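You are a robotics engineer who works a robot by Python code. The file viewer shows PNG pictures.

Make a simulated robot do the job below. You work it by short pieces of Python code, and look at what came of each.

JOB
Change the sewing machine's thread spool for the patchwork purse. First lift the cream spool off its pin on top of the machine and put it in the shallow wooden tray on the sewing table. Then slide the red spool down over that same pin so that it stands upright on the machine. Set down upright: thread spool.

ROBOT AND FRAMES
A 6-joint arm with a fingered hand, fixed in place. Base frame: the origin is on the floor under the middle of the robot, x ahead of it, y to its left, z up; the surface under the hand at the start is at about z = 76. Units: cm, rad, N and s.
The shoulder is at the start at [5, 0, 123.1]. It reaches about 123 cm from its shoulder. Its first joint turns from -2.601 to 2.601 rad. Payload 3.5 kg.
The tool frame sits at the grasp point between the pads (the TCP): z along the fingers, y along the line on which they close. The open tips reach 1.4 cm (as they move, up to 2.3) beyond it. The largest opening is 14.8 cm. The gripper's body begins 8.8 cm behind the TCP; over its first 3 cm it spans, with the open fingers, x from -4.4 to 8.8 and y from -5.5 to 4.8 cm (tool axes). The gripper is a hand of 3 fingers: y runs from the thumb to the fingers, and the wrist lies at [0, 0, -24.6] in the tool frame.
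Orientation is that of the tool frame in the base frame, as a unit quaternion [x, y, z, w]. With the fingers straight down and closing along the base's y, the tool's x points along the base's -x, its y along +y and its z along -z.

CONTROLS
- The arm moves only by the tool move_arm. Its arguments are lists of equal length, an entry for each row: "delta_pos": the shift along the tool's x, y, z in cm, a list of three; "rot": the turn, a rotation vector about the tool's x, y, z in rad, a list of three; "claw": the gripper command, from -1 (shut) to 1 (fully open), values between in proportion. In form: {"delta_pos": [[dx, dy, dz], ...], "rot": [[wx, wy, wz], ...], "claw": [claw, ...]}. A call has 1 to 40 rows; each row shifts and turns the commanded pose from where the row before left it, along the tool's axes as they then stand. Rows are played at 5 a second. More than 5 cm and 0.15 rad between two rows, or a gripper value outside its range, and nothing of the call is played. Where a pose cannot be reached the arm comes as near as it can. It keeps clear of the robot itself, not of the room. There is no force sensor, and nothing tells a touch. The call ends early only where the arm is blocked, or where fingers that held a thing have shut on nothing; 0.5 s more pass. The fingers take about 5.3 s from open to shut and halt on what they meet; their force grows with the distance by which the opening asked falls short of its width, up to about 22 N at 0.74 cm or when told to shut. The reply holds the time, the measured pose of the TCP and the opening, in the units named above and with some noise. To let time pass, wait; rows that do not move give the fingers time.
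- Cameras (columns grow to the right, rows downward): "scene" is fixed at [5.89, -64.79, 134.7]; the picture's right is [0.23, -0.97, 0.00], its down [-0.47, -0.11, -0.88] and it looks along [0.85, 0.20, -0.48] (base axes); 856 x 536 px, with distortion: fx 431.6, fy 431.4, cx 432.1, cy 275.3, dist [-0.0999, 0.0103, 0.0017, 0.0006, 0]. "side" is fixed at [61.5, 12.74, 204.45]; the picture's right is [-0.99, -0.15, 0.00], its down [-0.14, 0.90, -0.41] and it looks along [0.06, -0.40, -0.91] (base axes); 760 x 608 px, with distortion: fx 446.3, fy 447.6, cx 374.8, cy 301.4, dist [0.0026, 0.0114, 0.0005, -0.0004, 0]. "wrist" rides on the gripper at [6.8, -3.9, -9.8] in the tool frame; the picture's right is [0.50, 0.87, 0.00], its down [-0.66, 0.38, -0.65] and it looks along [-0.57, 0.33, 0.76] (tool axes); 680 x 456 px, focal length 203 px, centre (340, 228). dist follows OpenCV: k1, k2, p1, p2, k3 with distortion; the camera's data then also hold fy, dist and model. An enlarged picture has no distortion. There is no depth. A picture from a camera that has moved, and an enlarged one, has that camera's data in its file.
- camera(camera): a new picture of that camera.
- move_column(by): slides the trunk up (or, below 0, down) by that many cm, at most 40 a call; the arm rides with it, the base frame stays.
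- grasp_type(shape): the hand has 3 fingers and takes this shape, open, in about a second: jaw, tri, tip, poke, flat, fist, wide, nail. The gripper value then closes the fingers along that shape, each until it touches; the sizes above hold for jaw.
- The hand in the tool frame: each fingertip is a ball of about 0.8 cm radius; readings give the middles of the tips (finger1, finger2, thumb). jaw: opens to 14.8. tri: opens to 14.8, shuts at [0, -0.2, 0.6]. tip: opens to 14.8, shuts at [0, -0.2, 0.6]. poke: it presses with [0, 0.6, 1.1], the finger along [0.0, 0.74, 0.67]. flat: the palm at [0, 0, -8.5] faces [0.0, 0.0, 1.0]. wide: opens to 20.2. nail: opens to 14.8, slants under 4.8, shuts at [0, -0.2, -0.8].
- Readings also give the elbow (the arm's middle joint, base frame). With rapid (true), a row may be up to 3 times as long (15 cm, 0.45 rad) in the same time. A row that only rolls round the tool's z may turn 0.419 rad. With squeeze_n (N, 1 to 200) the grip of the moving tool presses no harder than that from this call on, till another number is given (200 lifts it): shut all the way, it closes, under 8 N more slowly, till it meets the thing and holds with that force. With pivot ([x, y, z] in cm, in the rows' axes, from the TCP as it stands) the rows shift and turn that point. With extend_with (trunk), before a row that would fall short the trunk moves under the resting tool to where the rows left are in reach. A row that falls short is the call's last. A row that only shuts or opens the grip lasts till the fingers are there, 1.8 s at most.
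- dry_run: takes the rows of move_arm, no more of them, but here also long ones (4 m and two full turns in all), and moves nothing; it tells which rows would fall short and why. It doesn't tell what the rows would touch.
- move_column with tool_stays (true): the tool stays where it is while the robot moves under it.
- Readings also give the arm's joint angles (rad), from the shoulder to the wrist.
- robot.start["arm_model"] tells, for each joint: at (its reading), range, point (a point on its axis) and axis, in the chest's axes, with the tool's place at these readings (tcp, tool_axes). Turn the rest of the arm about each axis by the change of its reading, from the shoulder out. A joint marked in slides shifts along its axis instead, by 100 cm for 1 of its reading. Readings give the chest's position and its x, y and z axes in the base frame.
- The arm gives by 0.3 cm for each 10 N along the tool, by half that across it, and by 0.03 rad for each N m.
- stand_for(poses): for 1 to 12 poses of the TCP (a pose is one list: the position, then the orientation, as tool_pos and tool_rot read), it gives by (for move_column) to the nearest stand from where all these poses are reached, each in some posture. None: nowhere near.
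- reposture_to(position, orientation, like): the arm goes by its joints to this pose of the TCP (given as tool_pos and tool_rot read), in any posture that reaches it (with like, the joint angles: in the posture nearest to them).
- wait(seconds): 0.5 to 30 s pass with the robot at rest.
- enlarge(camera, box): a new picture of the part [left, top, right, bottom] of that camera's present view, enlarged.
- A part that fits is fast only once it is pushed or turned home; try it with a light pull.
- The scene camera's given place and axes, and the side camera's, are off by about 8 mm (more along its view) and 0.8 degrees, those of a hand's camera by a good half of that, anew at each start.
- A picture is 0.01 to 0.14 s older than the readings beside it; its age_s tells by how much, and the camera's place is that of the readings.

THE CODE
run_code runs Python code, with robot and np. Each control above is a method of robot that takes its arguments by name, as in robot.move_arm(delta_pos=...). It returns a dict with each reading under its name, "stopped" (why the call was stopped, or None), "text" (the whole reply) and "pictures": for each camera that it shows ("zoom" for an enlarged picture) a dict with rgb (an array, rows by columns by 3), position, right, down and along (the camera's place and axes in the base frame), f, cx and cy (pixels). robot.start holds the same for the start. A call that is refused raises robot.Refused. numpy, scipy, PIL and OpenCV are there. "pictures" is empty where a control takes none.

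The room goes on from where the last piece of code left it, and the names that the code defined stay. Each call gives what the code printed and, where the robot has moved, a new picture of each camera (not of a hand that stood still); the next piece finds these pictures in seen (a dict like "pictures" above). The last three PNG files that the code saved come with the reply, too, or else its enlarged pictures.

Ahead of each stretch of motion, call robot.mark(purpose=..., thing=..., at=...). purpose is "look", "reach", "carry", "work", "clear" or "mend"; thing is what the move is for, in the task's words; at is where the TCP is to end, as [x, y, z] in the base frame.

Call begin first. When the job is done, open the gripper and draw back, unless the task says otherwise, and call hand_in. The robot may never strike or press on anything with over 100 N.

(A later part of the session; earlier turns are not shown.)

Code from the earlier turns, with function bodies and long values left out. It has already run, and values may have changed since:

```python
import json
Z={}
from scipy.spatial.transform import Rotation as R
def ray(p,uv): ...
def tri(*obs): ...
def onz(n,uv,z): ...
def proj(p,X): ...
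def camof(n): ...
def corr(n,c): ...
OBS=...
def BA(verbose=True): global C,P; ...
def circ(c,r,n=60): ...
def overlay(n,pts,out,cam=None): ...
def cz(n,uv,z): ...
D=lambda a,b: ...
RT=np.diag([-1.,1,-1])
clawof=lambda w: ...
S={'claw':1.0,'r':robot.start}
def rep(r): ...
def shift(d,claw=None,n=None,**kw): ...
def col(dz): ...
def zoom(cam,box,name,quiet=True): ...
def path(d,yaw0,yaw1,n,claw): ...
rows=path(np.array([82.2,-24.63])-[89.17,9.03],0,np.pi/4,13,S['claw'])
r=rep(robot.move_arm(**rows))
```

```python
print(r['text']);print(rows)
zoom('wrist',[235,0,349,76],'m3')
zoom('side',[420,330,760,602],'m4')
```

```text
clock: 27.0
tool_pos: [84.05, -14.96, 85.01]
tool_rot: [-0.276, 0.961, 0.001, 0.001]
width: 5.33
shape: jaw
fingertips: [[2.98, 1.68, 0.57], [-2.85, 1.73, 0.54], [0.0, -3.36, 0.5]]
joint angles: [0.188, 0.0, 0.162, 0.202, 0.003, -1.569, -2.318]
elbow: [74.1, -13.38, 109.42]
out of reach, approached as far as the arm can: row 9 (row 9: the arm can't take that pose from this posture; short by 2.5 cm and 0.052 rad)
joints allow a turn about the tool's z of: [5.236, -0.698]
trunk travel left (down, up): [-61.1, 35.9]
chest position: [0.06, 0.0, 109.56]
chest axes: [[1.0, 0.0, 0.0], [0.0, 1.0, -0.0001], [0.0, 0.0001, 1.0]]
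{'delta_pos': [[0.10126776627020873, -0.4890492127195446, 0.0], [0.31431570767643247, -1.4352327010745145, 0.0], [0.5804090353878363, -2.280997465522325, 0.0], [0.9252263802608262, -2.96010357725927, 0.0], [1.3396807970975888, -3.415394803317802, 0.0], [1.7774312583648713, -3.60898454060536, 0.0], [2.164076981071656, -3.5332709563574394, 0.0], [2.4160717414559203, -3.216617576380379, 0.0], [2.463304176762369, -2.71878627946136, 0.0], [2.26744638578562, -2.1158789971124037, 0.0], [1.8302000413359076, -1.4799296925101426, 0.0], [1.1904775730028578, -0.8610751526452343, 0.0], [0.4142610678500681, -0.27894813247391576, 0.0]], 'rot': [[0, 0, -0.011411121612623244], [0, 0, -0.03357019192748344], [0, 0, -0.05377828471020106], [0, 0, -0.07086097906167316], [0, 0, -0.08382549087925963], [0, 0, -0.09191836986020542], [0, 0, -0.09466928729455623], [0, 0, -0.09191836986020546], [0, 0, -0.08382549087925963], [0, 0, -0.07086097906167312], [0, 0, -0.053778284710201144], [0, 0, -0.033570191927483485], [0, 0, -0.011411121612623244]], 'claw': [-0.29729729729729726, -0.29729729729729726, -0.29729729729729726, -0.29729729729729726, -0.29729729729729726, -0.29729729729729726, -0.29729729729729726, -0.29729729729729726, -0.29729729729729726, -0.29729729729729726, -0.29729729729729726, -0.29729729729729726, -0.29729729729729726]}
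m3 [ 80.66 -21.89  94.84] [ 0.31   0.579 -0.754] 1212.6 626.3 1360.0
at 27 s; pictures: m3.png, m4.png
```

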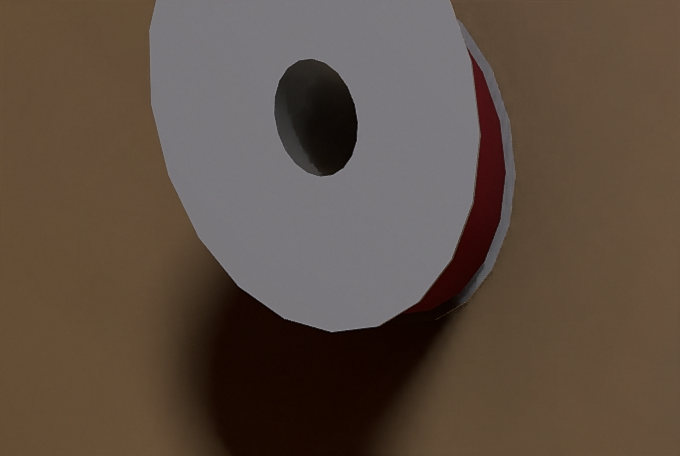

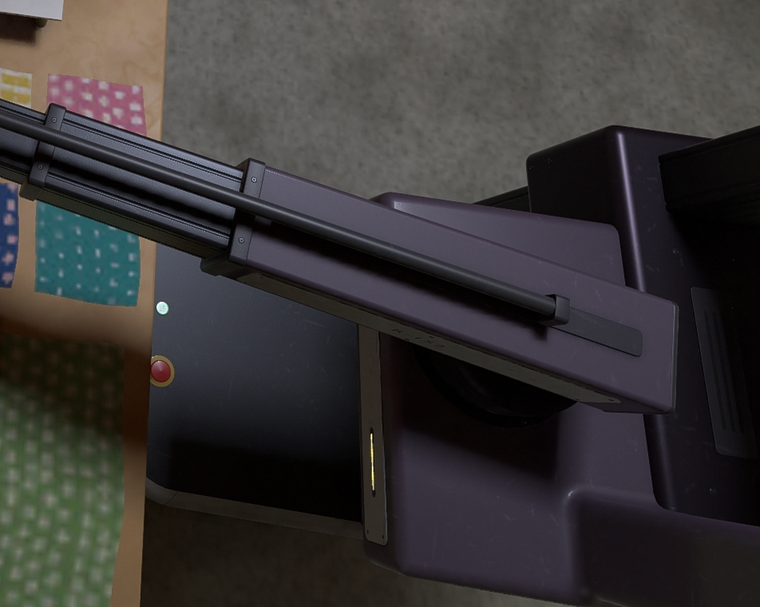

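```python
def rep(r):
    S['r']=r;print({k:r.get(k) for k in('clock','tool_pos','tool_rot','width','fingertips','joint angles','stopped')})
    for l in r['text'].split('\n'):
        if 'reach' in l or 'short' in l or 'block' in l:print('!!',l)
    return r
def yawof(r):
    M=R.from_quat(r['tool_rot']).as_matrix()@RT.T;return R.from_matrix(M).as_rotvec()
print(yawof(r))
OBS['red'].append(('m3',(316,119),5))
BA(['red','pin'])
print(robot.dry_run(delta_pos=[[0,0,0]],rot=[[0,0,0]],claw=[S['claw']])['text'])
y0=yawof(r)[2]
for y1 in (y0,0.7,np.pi/4):
    rows=path(P['red'][:2]-np.array([84.05,-14.96]),y0,y1,6,S['claw'])
    print(y1,robot.dry_run(**rows)['text'])
for dz in(-.6,-.4,-.3,-.2,-.1,-.05,.05,.1,.2,.3,.4,.6):
    print(dz,robot.dry_run(delta_pos=[[1,-1,dz]],rot=[[0,0,0]],claw=[S['claw']])['text'][:130])
```

```text
[ 0.002 -0.002  0.559]
  res red m3 [ 8.02  -0.035]
cost 25.548739186016626 table 76.00475682947767 0.11816521990687798
[[-0.643 -0.351 -0.945  0.019 -0.01   0.008]
 [ 0.213 -0.179 -0.688 -0.001 -0.007  0.007]
 [-0.139  0.132 -0.857 -0.005  0.002 -0.002]]
pin [ 67.628 -69.888 109.999] [0.079 0.068 0.098]
red [ 82.375 -24.594  80.614] [0.079 0.062 0.111]
every row is in reach
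fingertips at the last pose, as now bent (base frame): [[80.9, -15.0, 84.1], [85.9, -12.0, 84.1], [86.1, -17.8, 84.2]]
0.5593465695060308 would fall short: row 5 (row 5: the arm can't take that pose from this posture; short by 1.0 cm and 0.0 rad; no clear posture reaches the last pose from here; with extend_with the robot looks for a place from which the rows are in reach)
fingertips at the last pose, as now bent (base frame): [[79.3, -24.7, 84.1], [84.2, -21.6, 84.1], [84.4, -27.5, 84.2]]
0.7 would fall short: row 5 (row 5: the arm can't take that pose from this posture; short by 1.0 cm and 0.017 rad; no clear posture reaches the last pose from here; with extend_with the robot looks for a place from which the rows are in reach)
fingertips at the last pose, as now bent (base frame): [[79.3, -25.1, 84.1], [83.8, -21.4, 84.1], [84.8, -27.2, 84.2]]
0.7853981633974483 would fall short: row 5 (row 5: the arm can't take that pose from this posture; short by 1.0 cm and 0.017 rad; no clear posture reaches the last pose from here; with extend_with the robot looks for a place from which the rows are in reach)
fingertips at the last pose, as now bent (base frame): [[79.4, -25.4, 84.1], [83.5, -21.3, 84.1], [85.0, -27.0, 84.2]]
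-0.6 would fall short: row 1 (row 1: the arm can't take that pose from this posture; short by 1.2 cm and 0.0 rad; no clear posture reac
-0.4 would fall short: row 1 (row 1: the arm can't take that pose from this posture; short by 0.8 cm and 0.0 rad; another posture of th
-0.3 would fall short: row 1 (row 1: the arm can't take that pose from this posture; short by 0.7 cm and 0.0 rad; another posture of th
-0.2 every row is in reach
fingertips at the last pose, as now bent (base frame): [[80.6, -16.4, 84.3], [85.5, -13.3, 84.3], [85.8, -19
-0.1 every row is in reach
fingertips at the last pose, as now bent (base frame): [[80.6, -16.4, 84.2], [85.5, -13.3, 84.2], [85.8, -19
-0.05 every row is in reach
fingertips at the last pose, as now bent (base frame): [[80.6, -16.4, 84.2], [85.5, -13.3, 84.2], [85.8, -19
0.05 every row is in reach
fingertips at the last pose, as now bent (base frame): [[80.6, -16.4, 84.1], [85.5, -13.3, 84.1], [85.8, -19
0.1 every row is in reach
fingertips at the last pose, as now bent (base frame): [[80.6, -16.4, 84.0], [85.5, -13.3, 84.0], [85.8, -19
0.2 would fall short: row 1 (row 1: the arm can't take that pose from this posture; short by 0.7 cm and 0.0 rad; no clear posture reac
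0.3 would fall short: row 1 (row 1: the arm can't take that pose from this posture; short by 0.8 cm and 0.0 rad; no clear posture reac
0.4 would fall short: row 1 (row 1: the arm can't take that pose from this posture; short by 0.8 cm and 0.0 rad; no clear posture reac
0.6 would fall short: row 1 (row 1: the arm can't take that pose from this posture; short by 1.3 cm and 0.0 rad; no clear posture reac
at 27 s; pictures: scene, wrist, side
```

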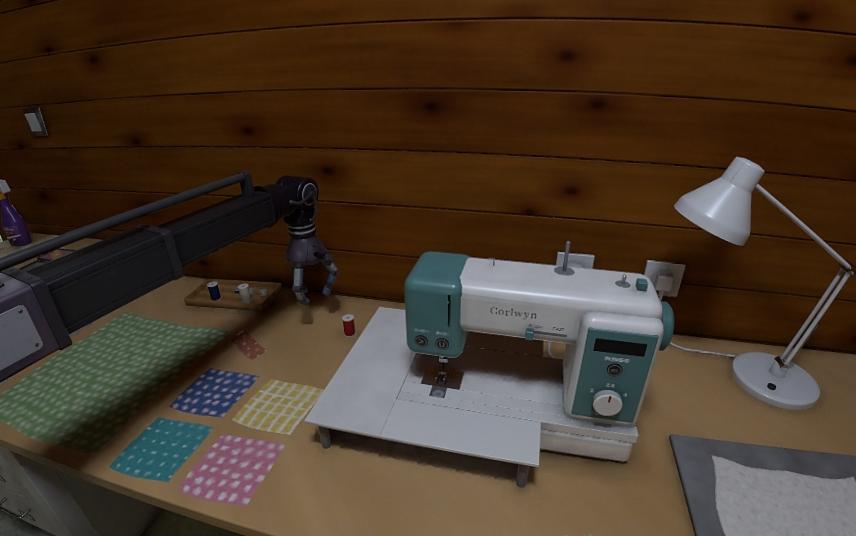

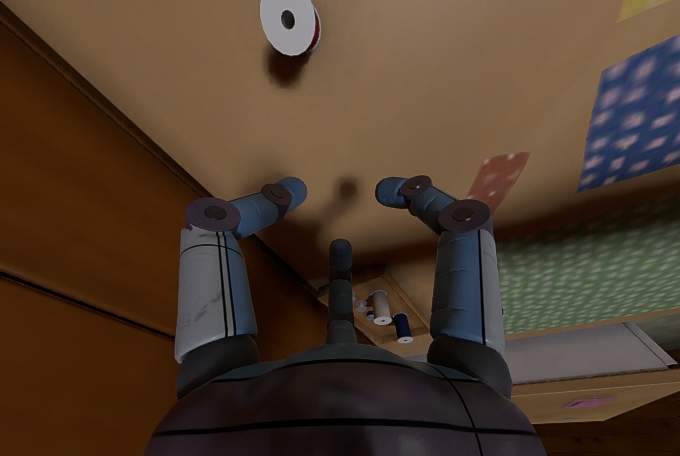

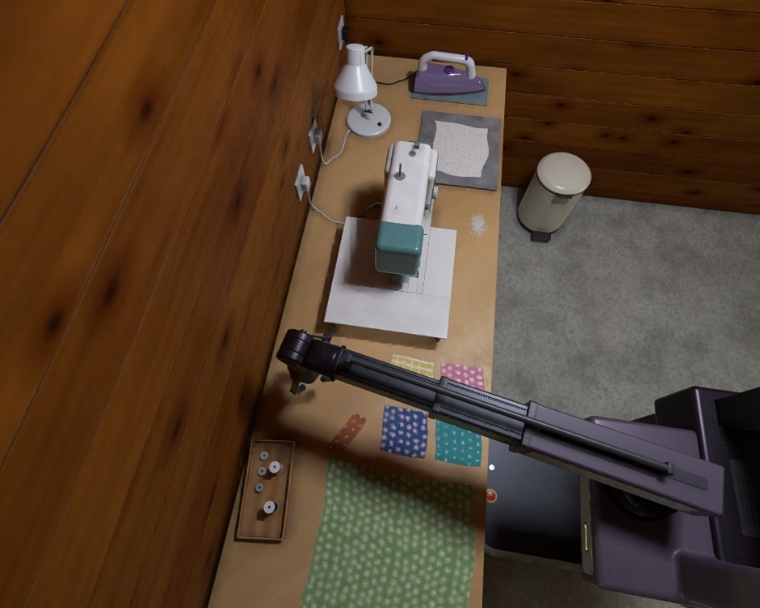

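```python
import re
def dry(dp,ro=None):
    r=robot.dry_run(delta_pos=dp,rot=ro or [[0,0,0]]*len(dp),claw=[S['claw']]*len(dp))
    t=r['text'];tips=np.array(json.loads(t[t.index('[[',t.index('fingertips at')):].split('\n')[0]))
    return tips.mean(0),t.split('\n')[0]
for i in range(3):print(dry([[0,0,0]]))
def cmdpose():
    ax=[];cs=[]
    for k in range(3):
        e=np.zeros(3);e[k]=150
        a=dry([list(e)])[0];b=dry([list(-e)])[0];ax.append((a-b)/300);cs.append((a+b)/2)
    return np.mean(cs,0),np.array(ax).T
c,M=cmdpose();print(c);print(np.round(M,4).tolist());print(R.from_matrix(M@RT.T).as_rotvec().tolist())
```

```text
(array([ 84.3  , -14.933,  84.133]), 'every row is in reach')
(array([ 84.3  , -14.933,  84.133]), 'every row is in reach')
(array([ 84.3  , -14.933,  84.133]), 'every row is in reach')
[ 84.317 -14.928  84.133]
[[-0.8474, -0.531, -0.0001], [-0.531, 0.8474, -0.0001], [0.0, 0.0, -1.0]]
[-3.8547845060879836e-05, 6.964364857211855e-05, 0.5597416871575699]
at 27 s; pictures: scene, wrist, side
```

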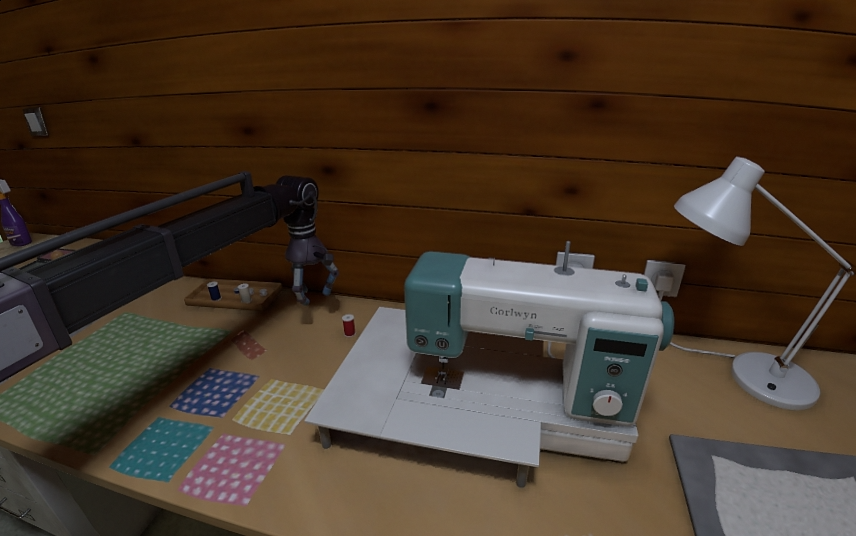

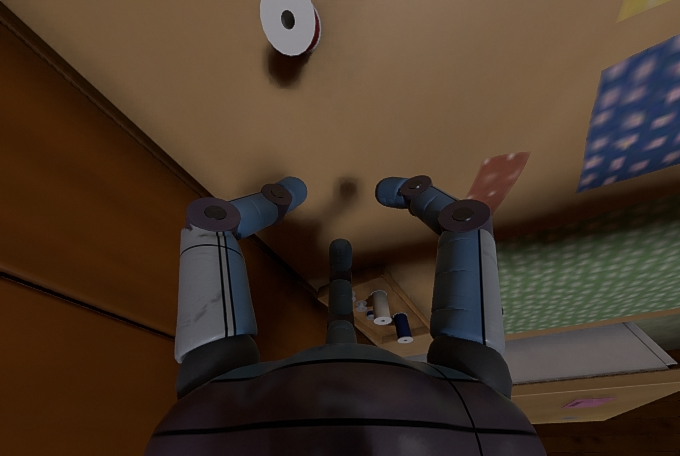

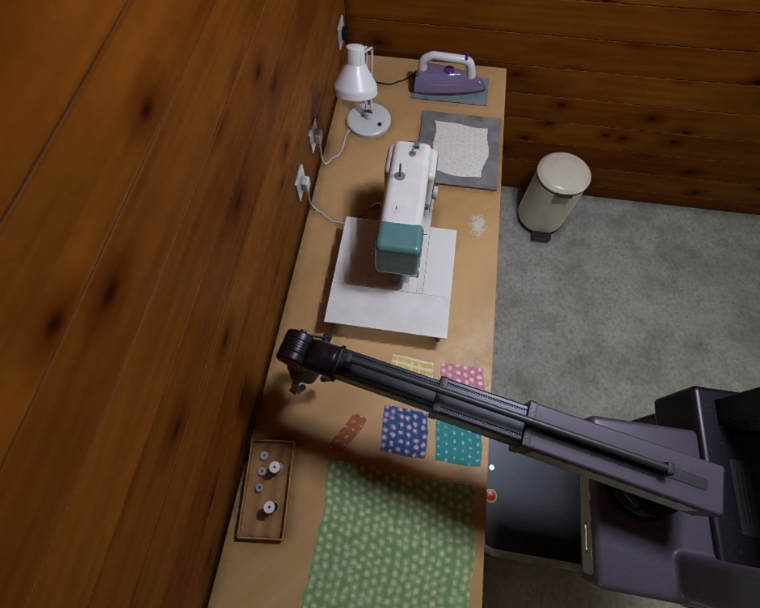

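```python
def path(d,yaw0,yaw1,n,claw,dz=0):
    d=np.array([d[0],d[1],dz]);s=(1-np.cos(np.linspace(0,np.pi,n+1)))/2
    dp=[];ro=[]
    for i in range(n):
        M=R.from_rotvec([0,0,yaw0+(yaw1-yaw0)*s[i]]).as_matrix()@RT
        k=s[i+1]-s[i]
        dp.append(list(map(float,M.T@d*k)));ro.append([0,0,float(-(yaw1-yaw0)*k)])
    return dict(delta_pos=dp,rot=ro,claw=[claw]*n)
y0=.5597
for dz in(-.5,-.4,-.3,-.2,-.1,0,.1,.2,.3,.4,.5,.6,.8):
    rows=path(P['red'][:2]-np.array([84.05,-14.96]),y0,np.pi/4,6,S['claw'],dz)
    print(dz,robot.dry_run(**rows)['text'].split('\n')[0])
```

```text
-0.5 would fall short: row 3, 5 (row 3: the arm can't take that pose from this posture; short by 2.4 cm and 0.052 rad; no clear posture reaches the last pose from here; with extend_with the robot looks for a place from which the rows are in reach)
-0.4 would fall short: row 3, 5 (row 3: the arm can't take that pose from this posture; short by 2.4 cm and 0.052 rad; no clear posture reaches the last pose from here; with extend_with the robot looks for a place from which the rows are in reach)
-0.3 would fall short: row 3 (row 3: the arm can't take that pose from this posture; short by 2.4 cm and 0.052 rad; no clear posture reaches the last pose from here; with extend_with the robot looks for a place from which the rows are in reach)
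-0.2 would fall short: row 3 (row 3: the arm can't take that pose from this posture; short by 1.2 cm and 0.035 rad; no clear posture reaches the last pose from here; with extend_with the robot looks for a place from which the rows are in reach)
-0.1 would fall short: row 4 (row 4: the arm can't take that pose from this posture; short by 2.5 cm and 0.052 rad; no clear posture reaches the last pose from here; with extend_with the robot looks for a place from which the rows are in reach)
0 would fall short: row 5 (row 5: the arm can't take that pose from this posture; short by 1.0 cm and 0.017 rad; no clear posture reaches the last pose from here; with extend_with the robot looks for a place from which the rows are in reach)
0.1 every row is in reach
0.2 every row is in reach
0.3 every row is in reach
0.4 every row is in reach
0.5 every row is in reach
0.6 would fall short: row 5 (row 5: the arm can't take that pose from this posture; short by 1.9 cm and 0.035 rad; no clear posture reaches the last pose from here; with extend_with the robot looks for a place from which the rows are in reach)
0.8 would fall short: row 4 (row 4: the arm can't take that pose from this posture; short by 2.6 cm and 0.052 rad; no clear posture reaches the last pose from here; with extend_with the robot looks for a place from which the rows are in reach)
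at 27 s; pictures: scene, wrist, side
```

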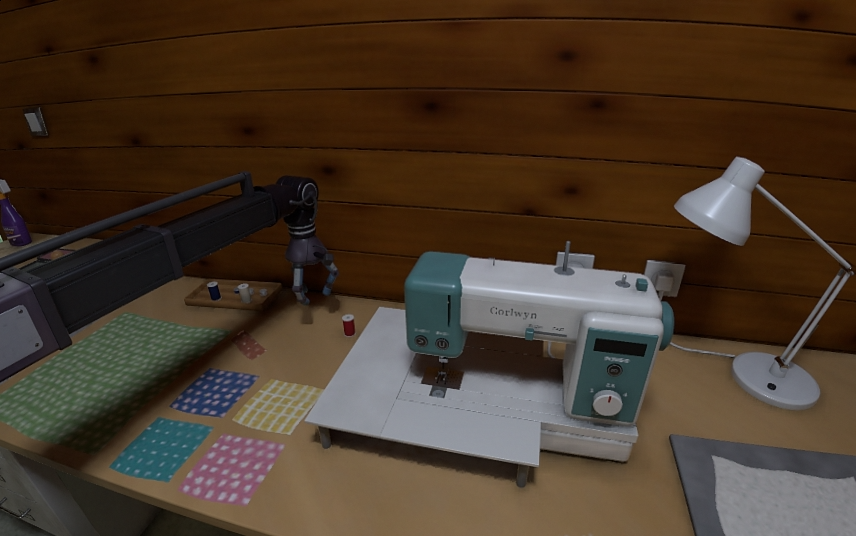

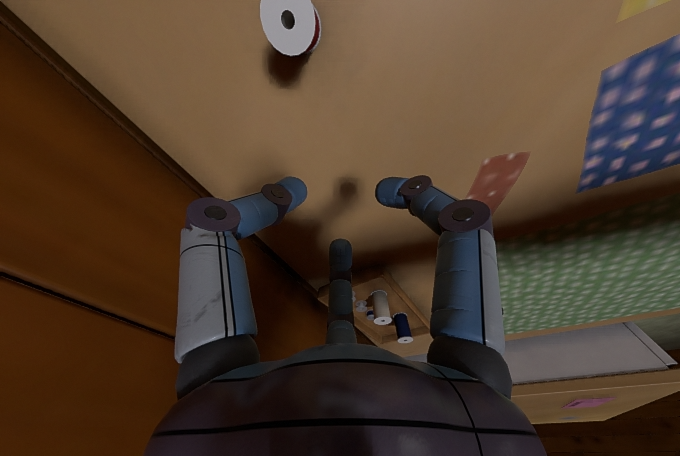

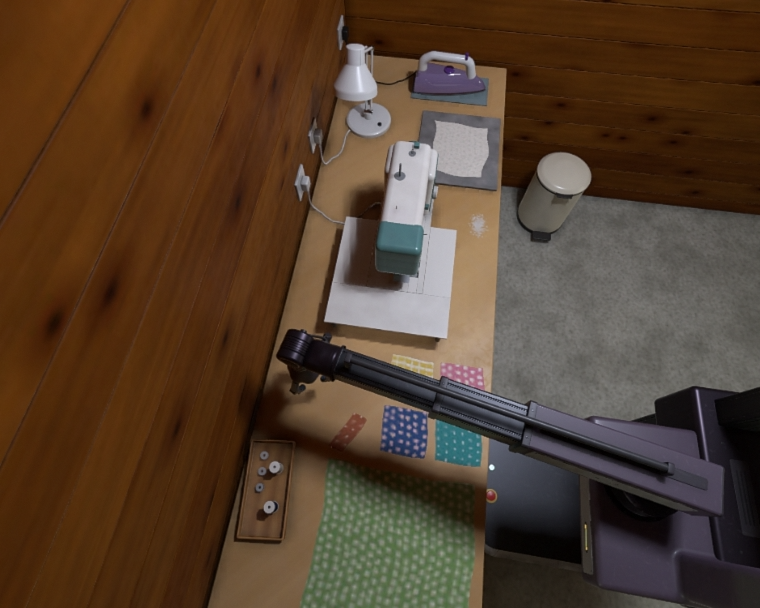

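```python
robot.mark(purpose='reach',thing='red spool',at=[82.3,-24.6,85.0])
rows=path(np.array([82.3,-24.58])-np.array([84.2,-14.94]),y0,np.pi/4,6,S['claw'],.3)
r=rep(robot.move_arm(**rows))
print(dry([[0,0,0]]))
zoom('wrist',[283,140,397,216],'n1')
zoom('scene',[290,265,410,345],'n2')
```

```text
{'clock': 28.9, 'tool_pos': [82.46, -24.58, 84.99], 'tool_rot': [-0.383, 0.924, -0.002, 0.002], 'width': 5.33, 'fingertips': [[2.98, 1.68, 0.57], [-2.85, 1.73, 0.54], [0.0, -3.36, 0.5]], 'joint angles': [0.307, 0.0, 0.166, 0.204, 0.0, -1.566, -2.663], 'stopped': None}
(array([ 82.433, -24.567,  84.433]), 'every row is in reach')
n1 [ 80.4  -32.06  94.76] [ 0.172  0.631 -0.757] 1212.6 340.0 526.2
at 29 s; pictures: scene, wrist, side, n1.png, n2.png
```

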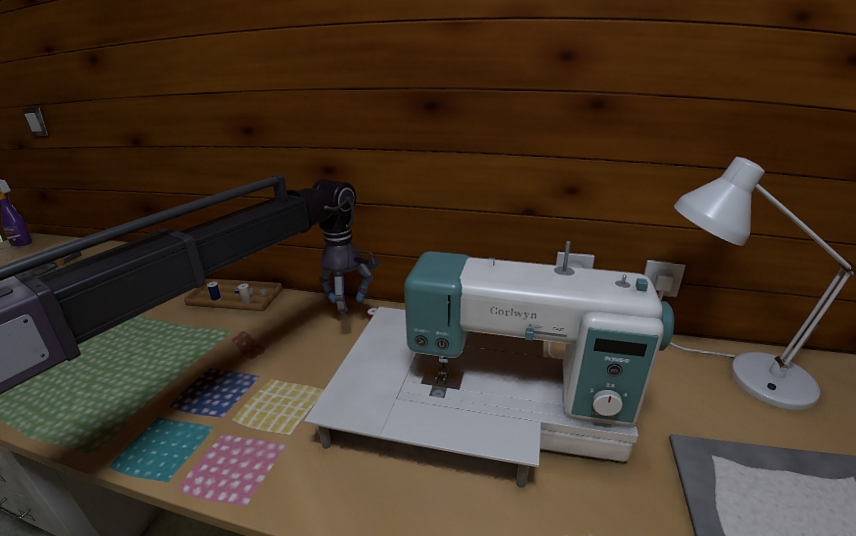

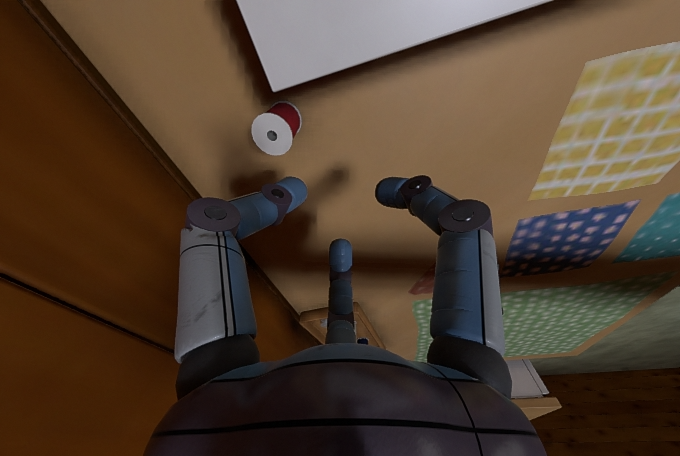

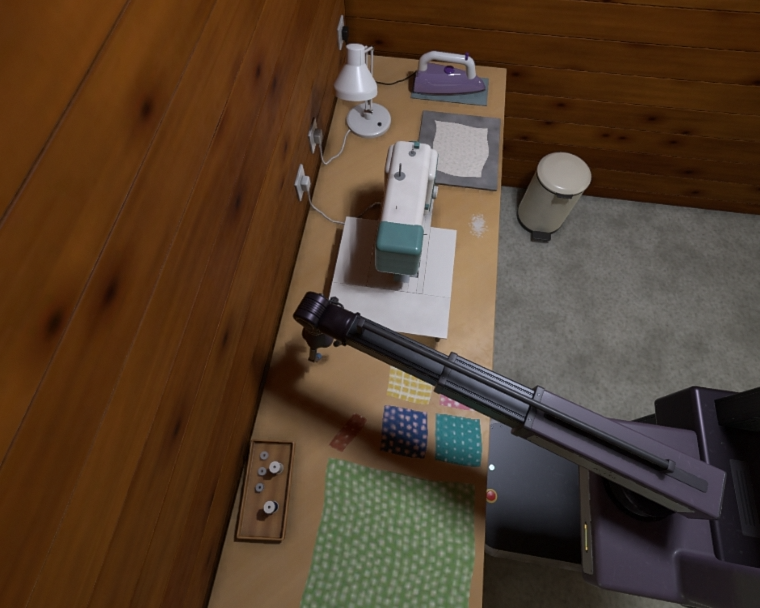

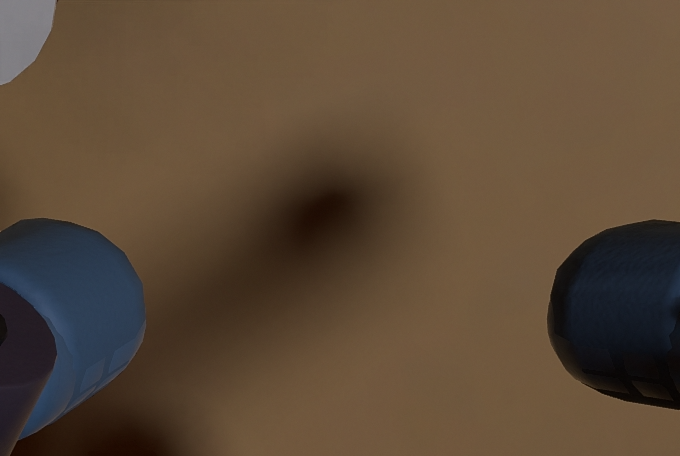

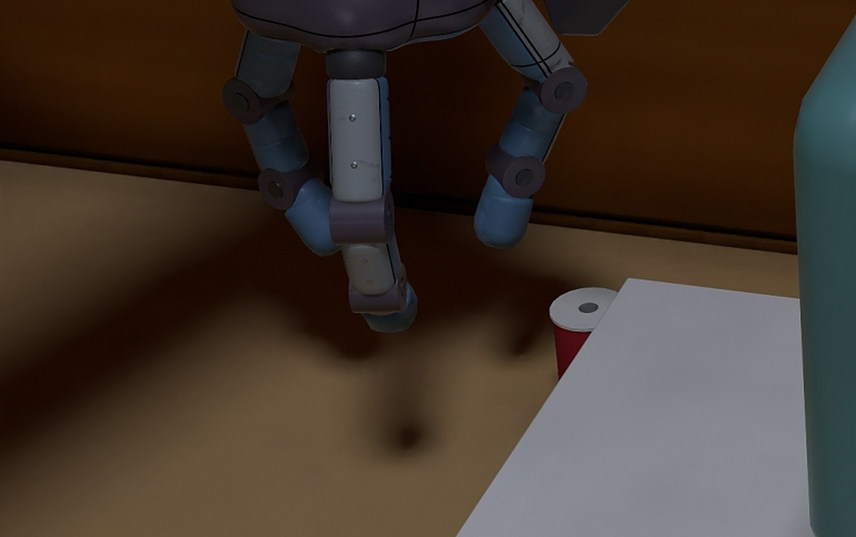

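```python
zoom('wrist',[220,85,334,161],'o1')
zoom('scene',[340,290,410,334],'o2')
zoom('side',[276,280,371,356],'o3')
```

```text
o1 [ 80.4  -32.06  94.76] [ 0.172  0.631 -0.757] 1212.6 715.8 854.3
at 29 s; pictures: o1.png, o2.png, o3.png
```

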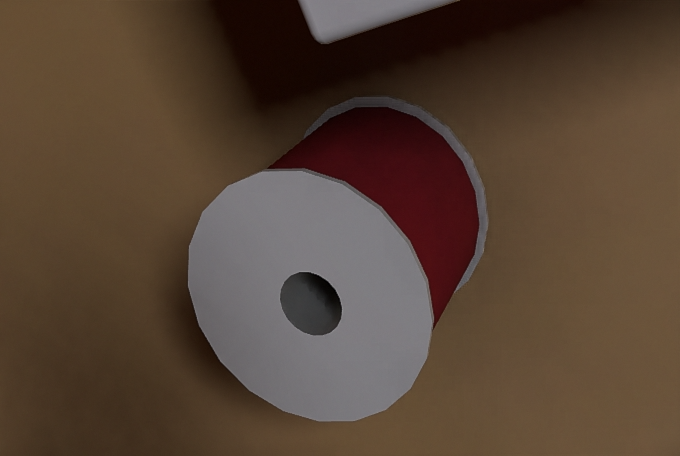

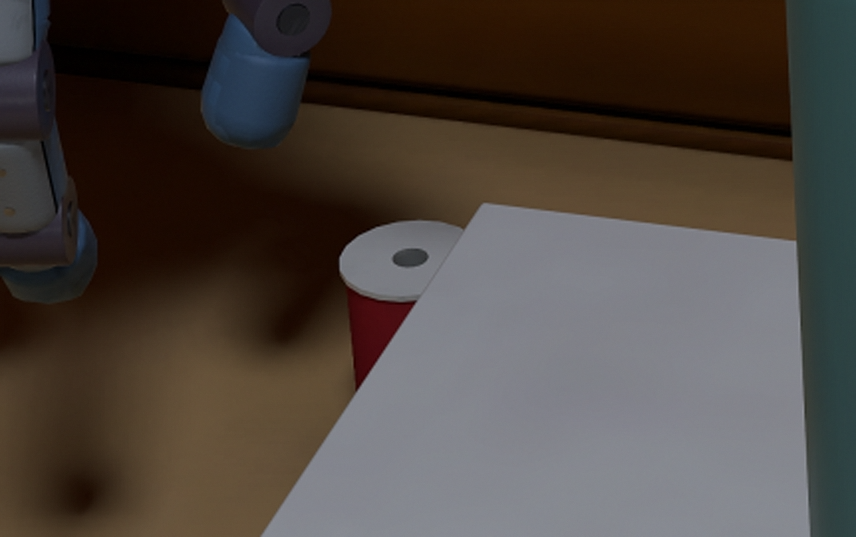

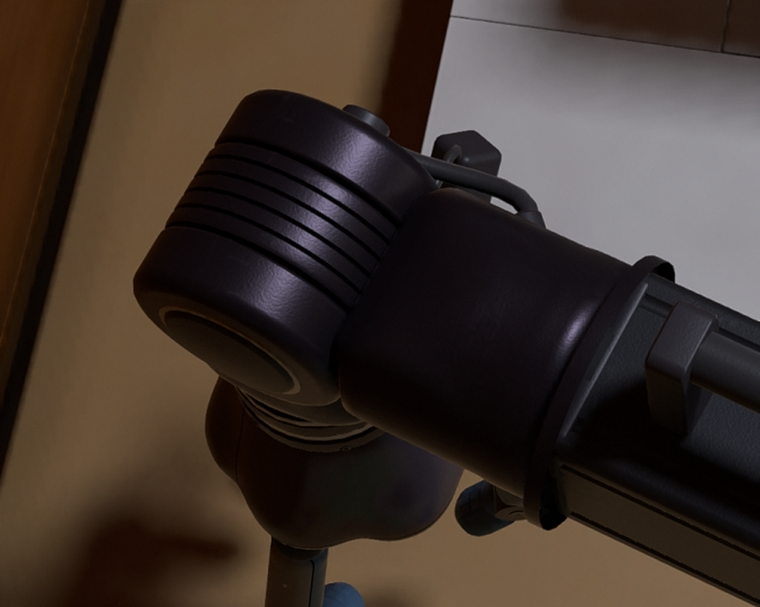

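```python
OBS['red2']=[('o1',(311,303),4),('o2',(410,257),2)]
OBS['ext'].append(('o1',(319,45),6))
BA(['red','red2','ext','extNL','extFR','pin'])
print(cz('o1',(311,303),80.6),cz('o2',(410,257),80.6))
v=P['ext']-P['red2'];print(v,np.degrees(np.arctan2(v[1],v[0]))%360,np.hypot(*v[:2]))
print('table back edge',cz('o2',(310,104),76),cz('o2',(790,160),76))
overlay('o1',np.r_[circ(P['red2'],1.38),circ(P['red2']-[0,0,4.5],1.38)],'o_o1')
```

```text
res red c1 [-3.144  0.81 ]
  res red m3 [10.747  0.284]
cost 26.630380714336262 table 76.0347591122614 0.11512705120587713
[[-0.651 -0.36  -0.995  0.019 -0.009  0.008]
 [ 0.117 -0.198 -0.679 -0.001 -0.006  0.007]
 [-0.147  0.117 -0.897 -0.005  0.002 -0.001]]
pin [ 67.594 -69.909 110.003] [0.07  0.065 0.098]
red [ 82.333 -24.624  80.631] [0.063 0.058 0.105]
ext [ 84.108 -31.934  83.453] [0.074 0.061 0.11 ]
extNL [ 48.266 -32.027  83.44 ] [0.094 0.129 0.114]
extFR [ 84.073 -68.957  83.448] [0.157 0.136 0.119]
red2 [ 86.171 -29.507  80.682] [0.107 0.062 0.136]
[ 86.2   -29.483  80.6  ] [ 86.281 -29.463  80.6  ]
[-2.062 -2.426  2.77 ] 229.63937704087644 3.1842387109661123
table back edge [ 98.647 -22.073  76.   ] [ 98.677 -33.303  76.   ]
at 29 s; pictures: o_o1.png
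```

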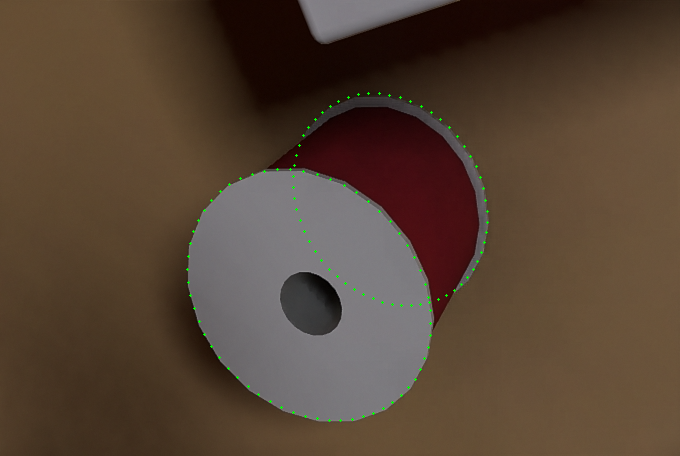

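```python
def best_rows(d,y0,y1,n,claw):
    ok=[dz for dz in np.arange(-.4,.41,.05) if robot.dry_run(**path(d,y0,y1,n,claw,dz))['text'].startswith('every')]
    print('dz ok',np.round(ok,2))
    return path(d,y0,y1,n,claw,float(np.mean(ok)))
YG=0.31
rows=best_rows(np.array([86.17,-29.46])-np.array([82.45,-24.57]),np.pi/4,YG,7,S['claw'])
robot.mark(purpose='reach',thing='red spool',at=[86.17,-29.46,85.0])
r=rep(robot.move_arm(**rows))
print(dry([[0,0,0]]),yawof(r))
zoom('wrist',[283,140,397,216],'p1')
zoom('scene',[320,265,420,335],'p2')
```

```text
dz ok [-0.25 -0.2  -0.15 -0.1  -0.05 -0.    0.05  0.1   0.15  0.2   0.25]
{'clock': 30.6, 'tool_pos': [86.04, -29.37, 85.07], 'tool_rot': [-0.155, 0.988, -0.001, 0.0], 'width': 5.33, 'fingertips': [[2.98, 1.68, 0.57], [-2.85, 1.73, 0.54], [0.0, -3.36, 0.5]], 'joint angles': [0.347, 0.0, 0.192, 0.23, -0.002, -1.571, -2.229], 'stopped': None}
(array([ 86.167, -29.467,  84.433]), 'every row is in reach') [-0.002  0.     0.311]
p1 [ 80.73 -35.11  94.68] [ 0.438  0.483 -0.758] 1212.6 340.0 526.2
at 31 s; pictures: scene, wrist, side, p1.png, p2.png
```

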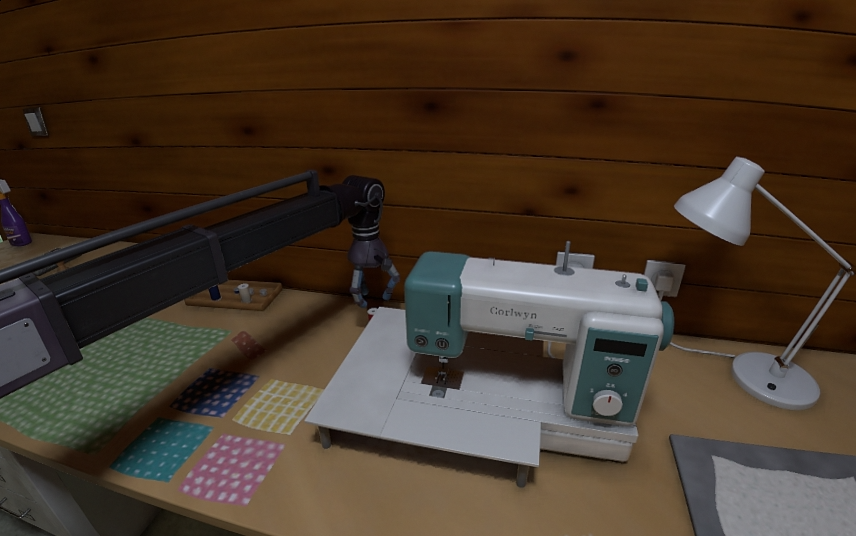

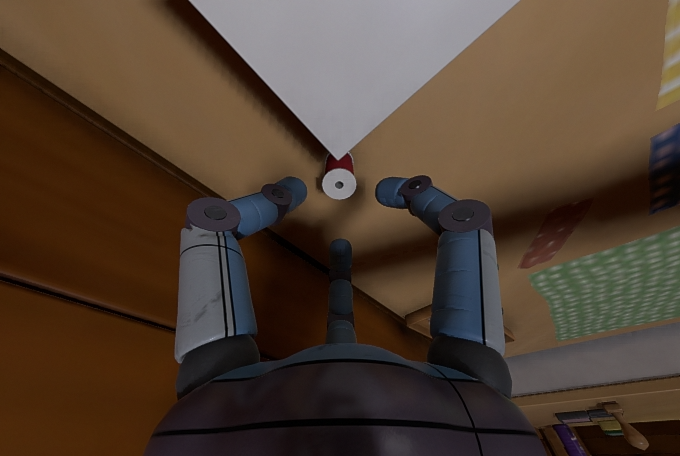

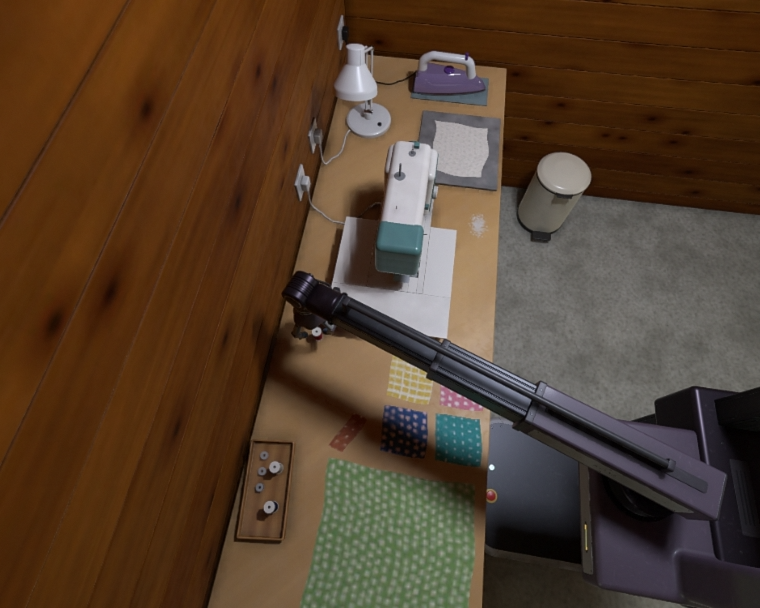

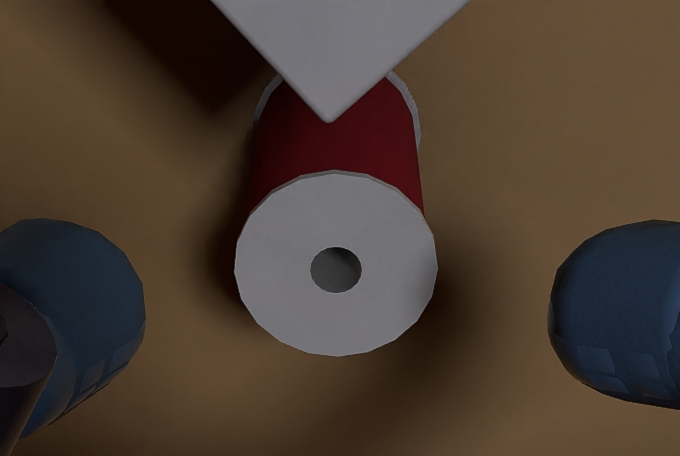

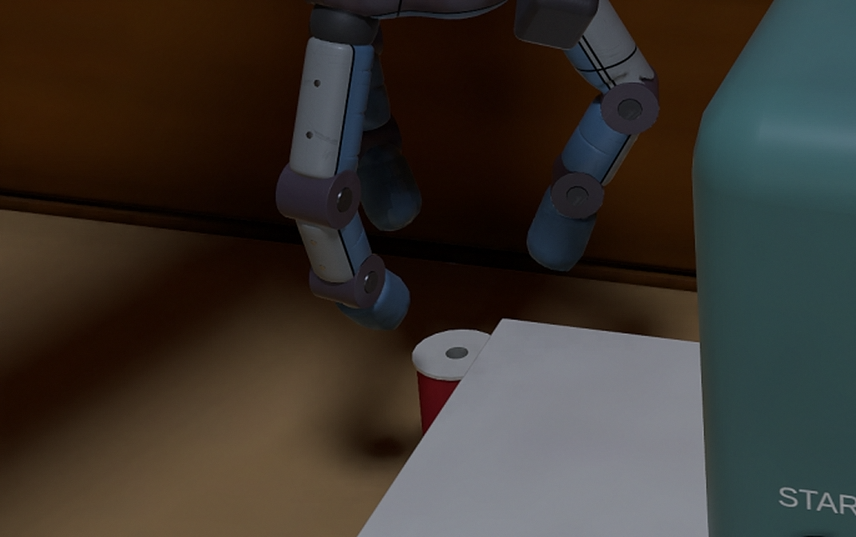

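```python
robot.mark(purpose='reach',thing='red spool',at=[86.15,-29.45,79.75])
col(-5.25)
zoom('wrist',[265,150,415,250],'q1')
```

```text
{'clock': 31.6, 'tool_pos': [86.08, -29.42, 79.62], 'tool_rot': [-0.155, 0.988, -0.002, 0.0], 'width': 5.33, 'fingertips': [[2.98, 1.68, 0.57], [-2.85, 1.73, 0.54], [0.0, -3.36, 0.5]], 'joint angles': [0.347, 0.0, 0.192, 0.23, -0.002, -1.571, -2.229], 'stopped': None}
q1 [ 80.9  -35.18  89.38] [ 0.438  0.484 -0.758] 921.6 340.0 354.9
at 32 s; pictures: scene, wrist, side, q1.png
```

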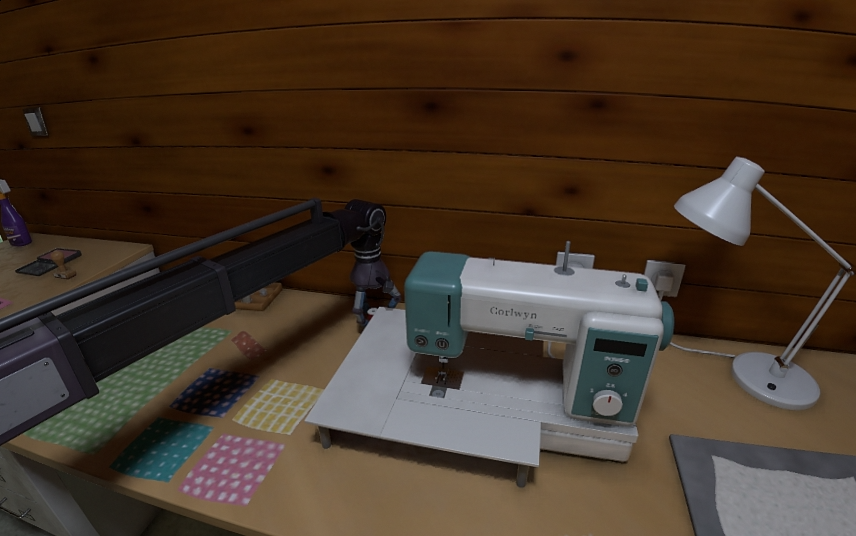

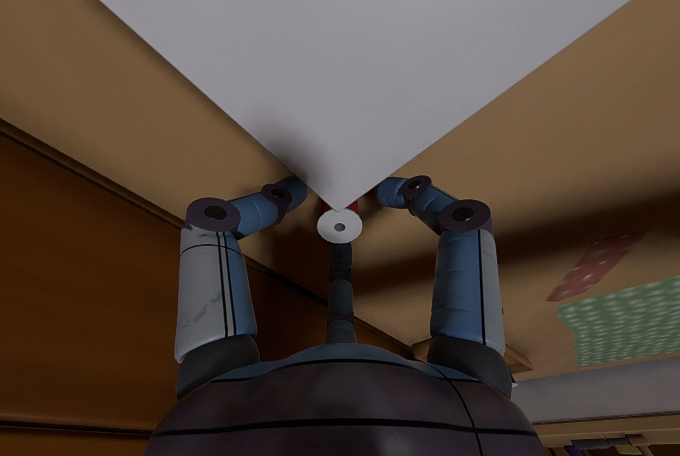

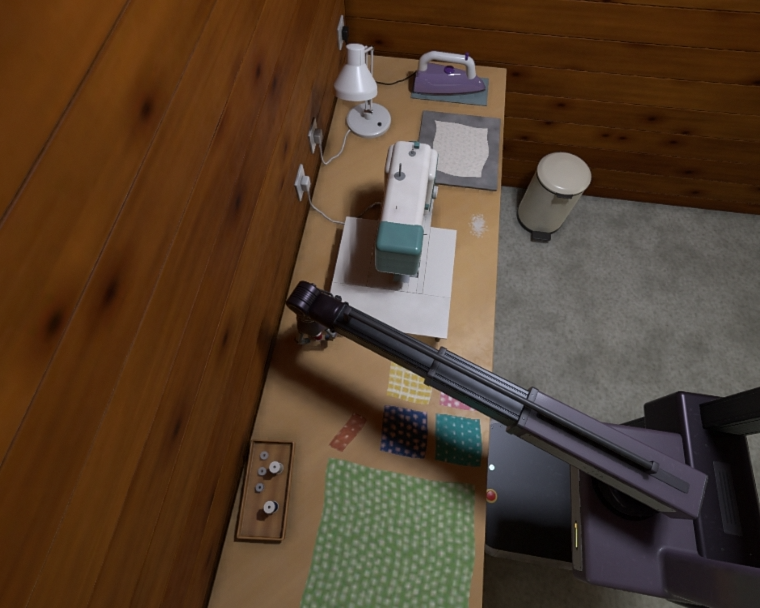

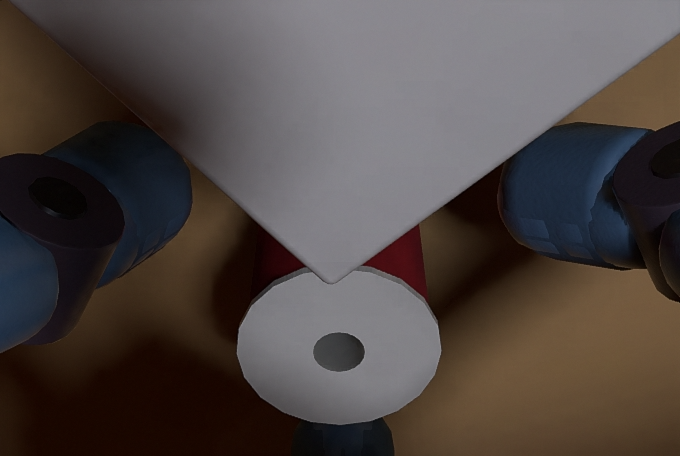

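```python
r=rep(robot.move_arm(delta_pos=[[0,0,0]]*2,rot=[[0,0,0]]*2,claw=[-1,-1],squeeze_n=6));S['claw']=-1
zoom('wrist',[265,150,415,250],'q2')
```

```text
{'clock': 33.6, 'tool_pos': [86.08, -29.42, 79.67], 'tool_rot': [-0.155, 0.988, -0.002, 0.0], 'width': 2.66, 'fingertips': [[1.74, 0.99, 0.51], [-1.62, 1.03, 0.45], [0.0, -2.07, 0.53]], 'joint angles': [0.347, 0.0, 0.192, 0.23, -0.002, -1.571, -2.229], 'stopped': None}
q2 [ 80.9  -35.18  89.42] [ 0.438  0.484 -0.758] 921.6 340.0 354.9
at 34 s; pictures: scene, wrist, side, q2.png
```

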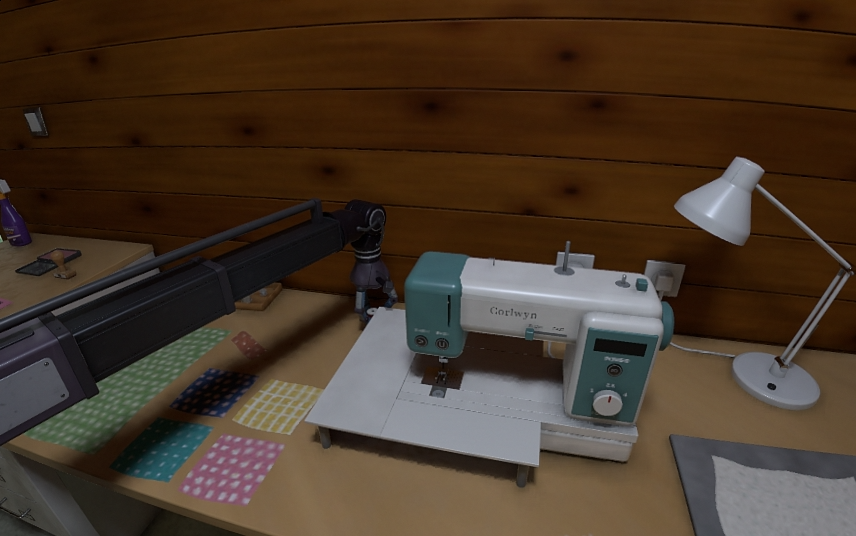

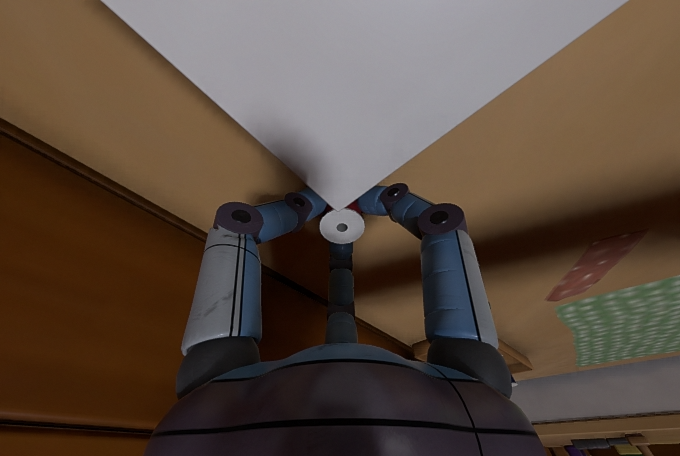

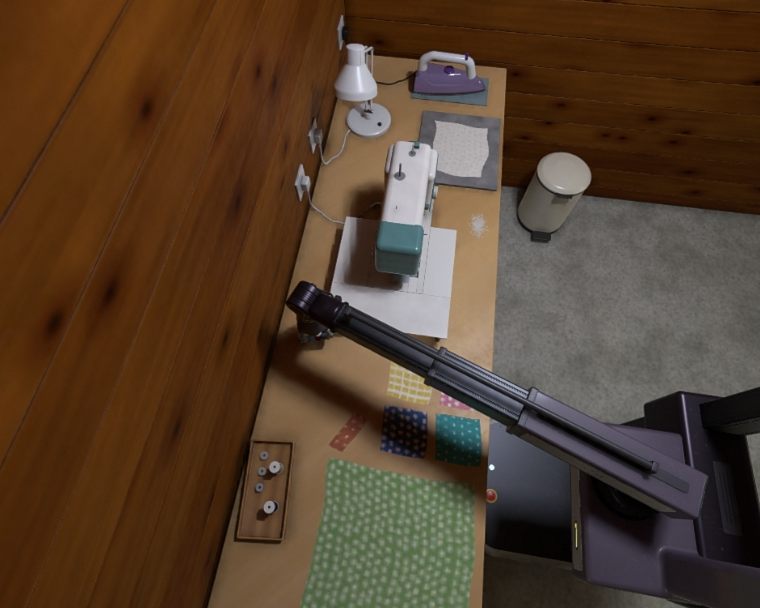

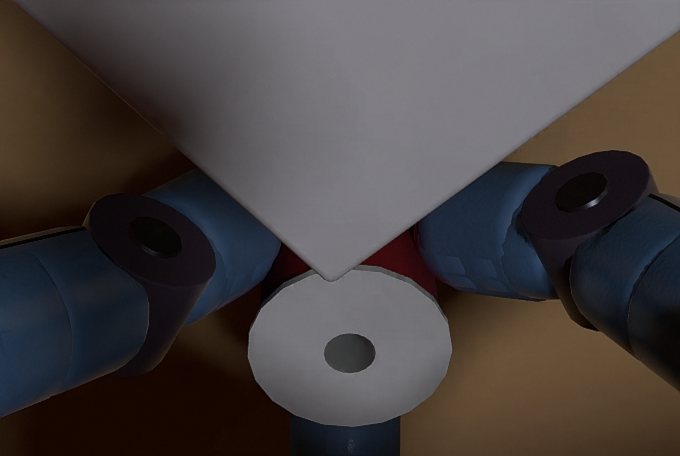

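```python
robot.mark(purpose='carry',thing='red spool',at=[67.55,-70.0,114.7])
col(114.7-79.7)
zoom('wrist',[265,150,415,250],'r1')
X=np.array(S['r']['tool_pos'])-[0,0,1.4]
def boxaround(cam,X,w):
    p=robot.start['pictures'][cam];Z['_']=p;q=corr('_',C)
    v=X-q['position'];x=(v@q['right'])/(v@q['along']);y=(v@q['down'])/(v@q['along']);r2=x*x+y*y;k=1+p['dist'][0]*r2+p['dist'][1]*r2*r2
    u=p['cx']+p['f']*x*k;vv=p['cy']+p['fy']*y*k;H,W=p['rgb'].shape[:2];h=w*H/W
    return [int(u-w/2),int(vv-h/2),int(u+w/2),int(vv+h/2)]
zoom('scene',boxaround('scene',X,80),'r2')
zoom('side',boxaround('side',X,70),'r3')
```

```text
{'clock': 38.0, 'tool_pos': [86.1, -29.42, 114.7], 'tool_rot': [-0.155, 0.988, -0.002, 0.0], 'width': 2.67, 'fingertips': [[1.74, 0.99, 0.51], [-1.62, 1.03, 0.45], [0.0, -2.07, 0.53]], 'joint angles': [0.347, 0.0, 0.192, 0.23, -0.002, -1.571, -2.231], 'stopped': None}
r1 [ 80.88 -35.25 124.49] [ 0.439  0.483 -0.757] 921.6 340.0 354.9
at 38 s; pictures: scene, wrist, side, r1.png, r2.png, r3.png
```

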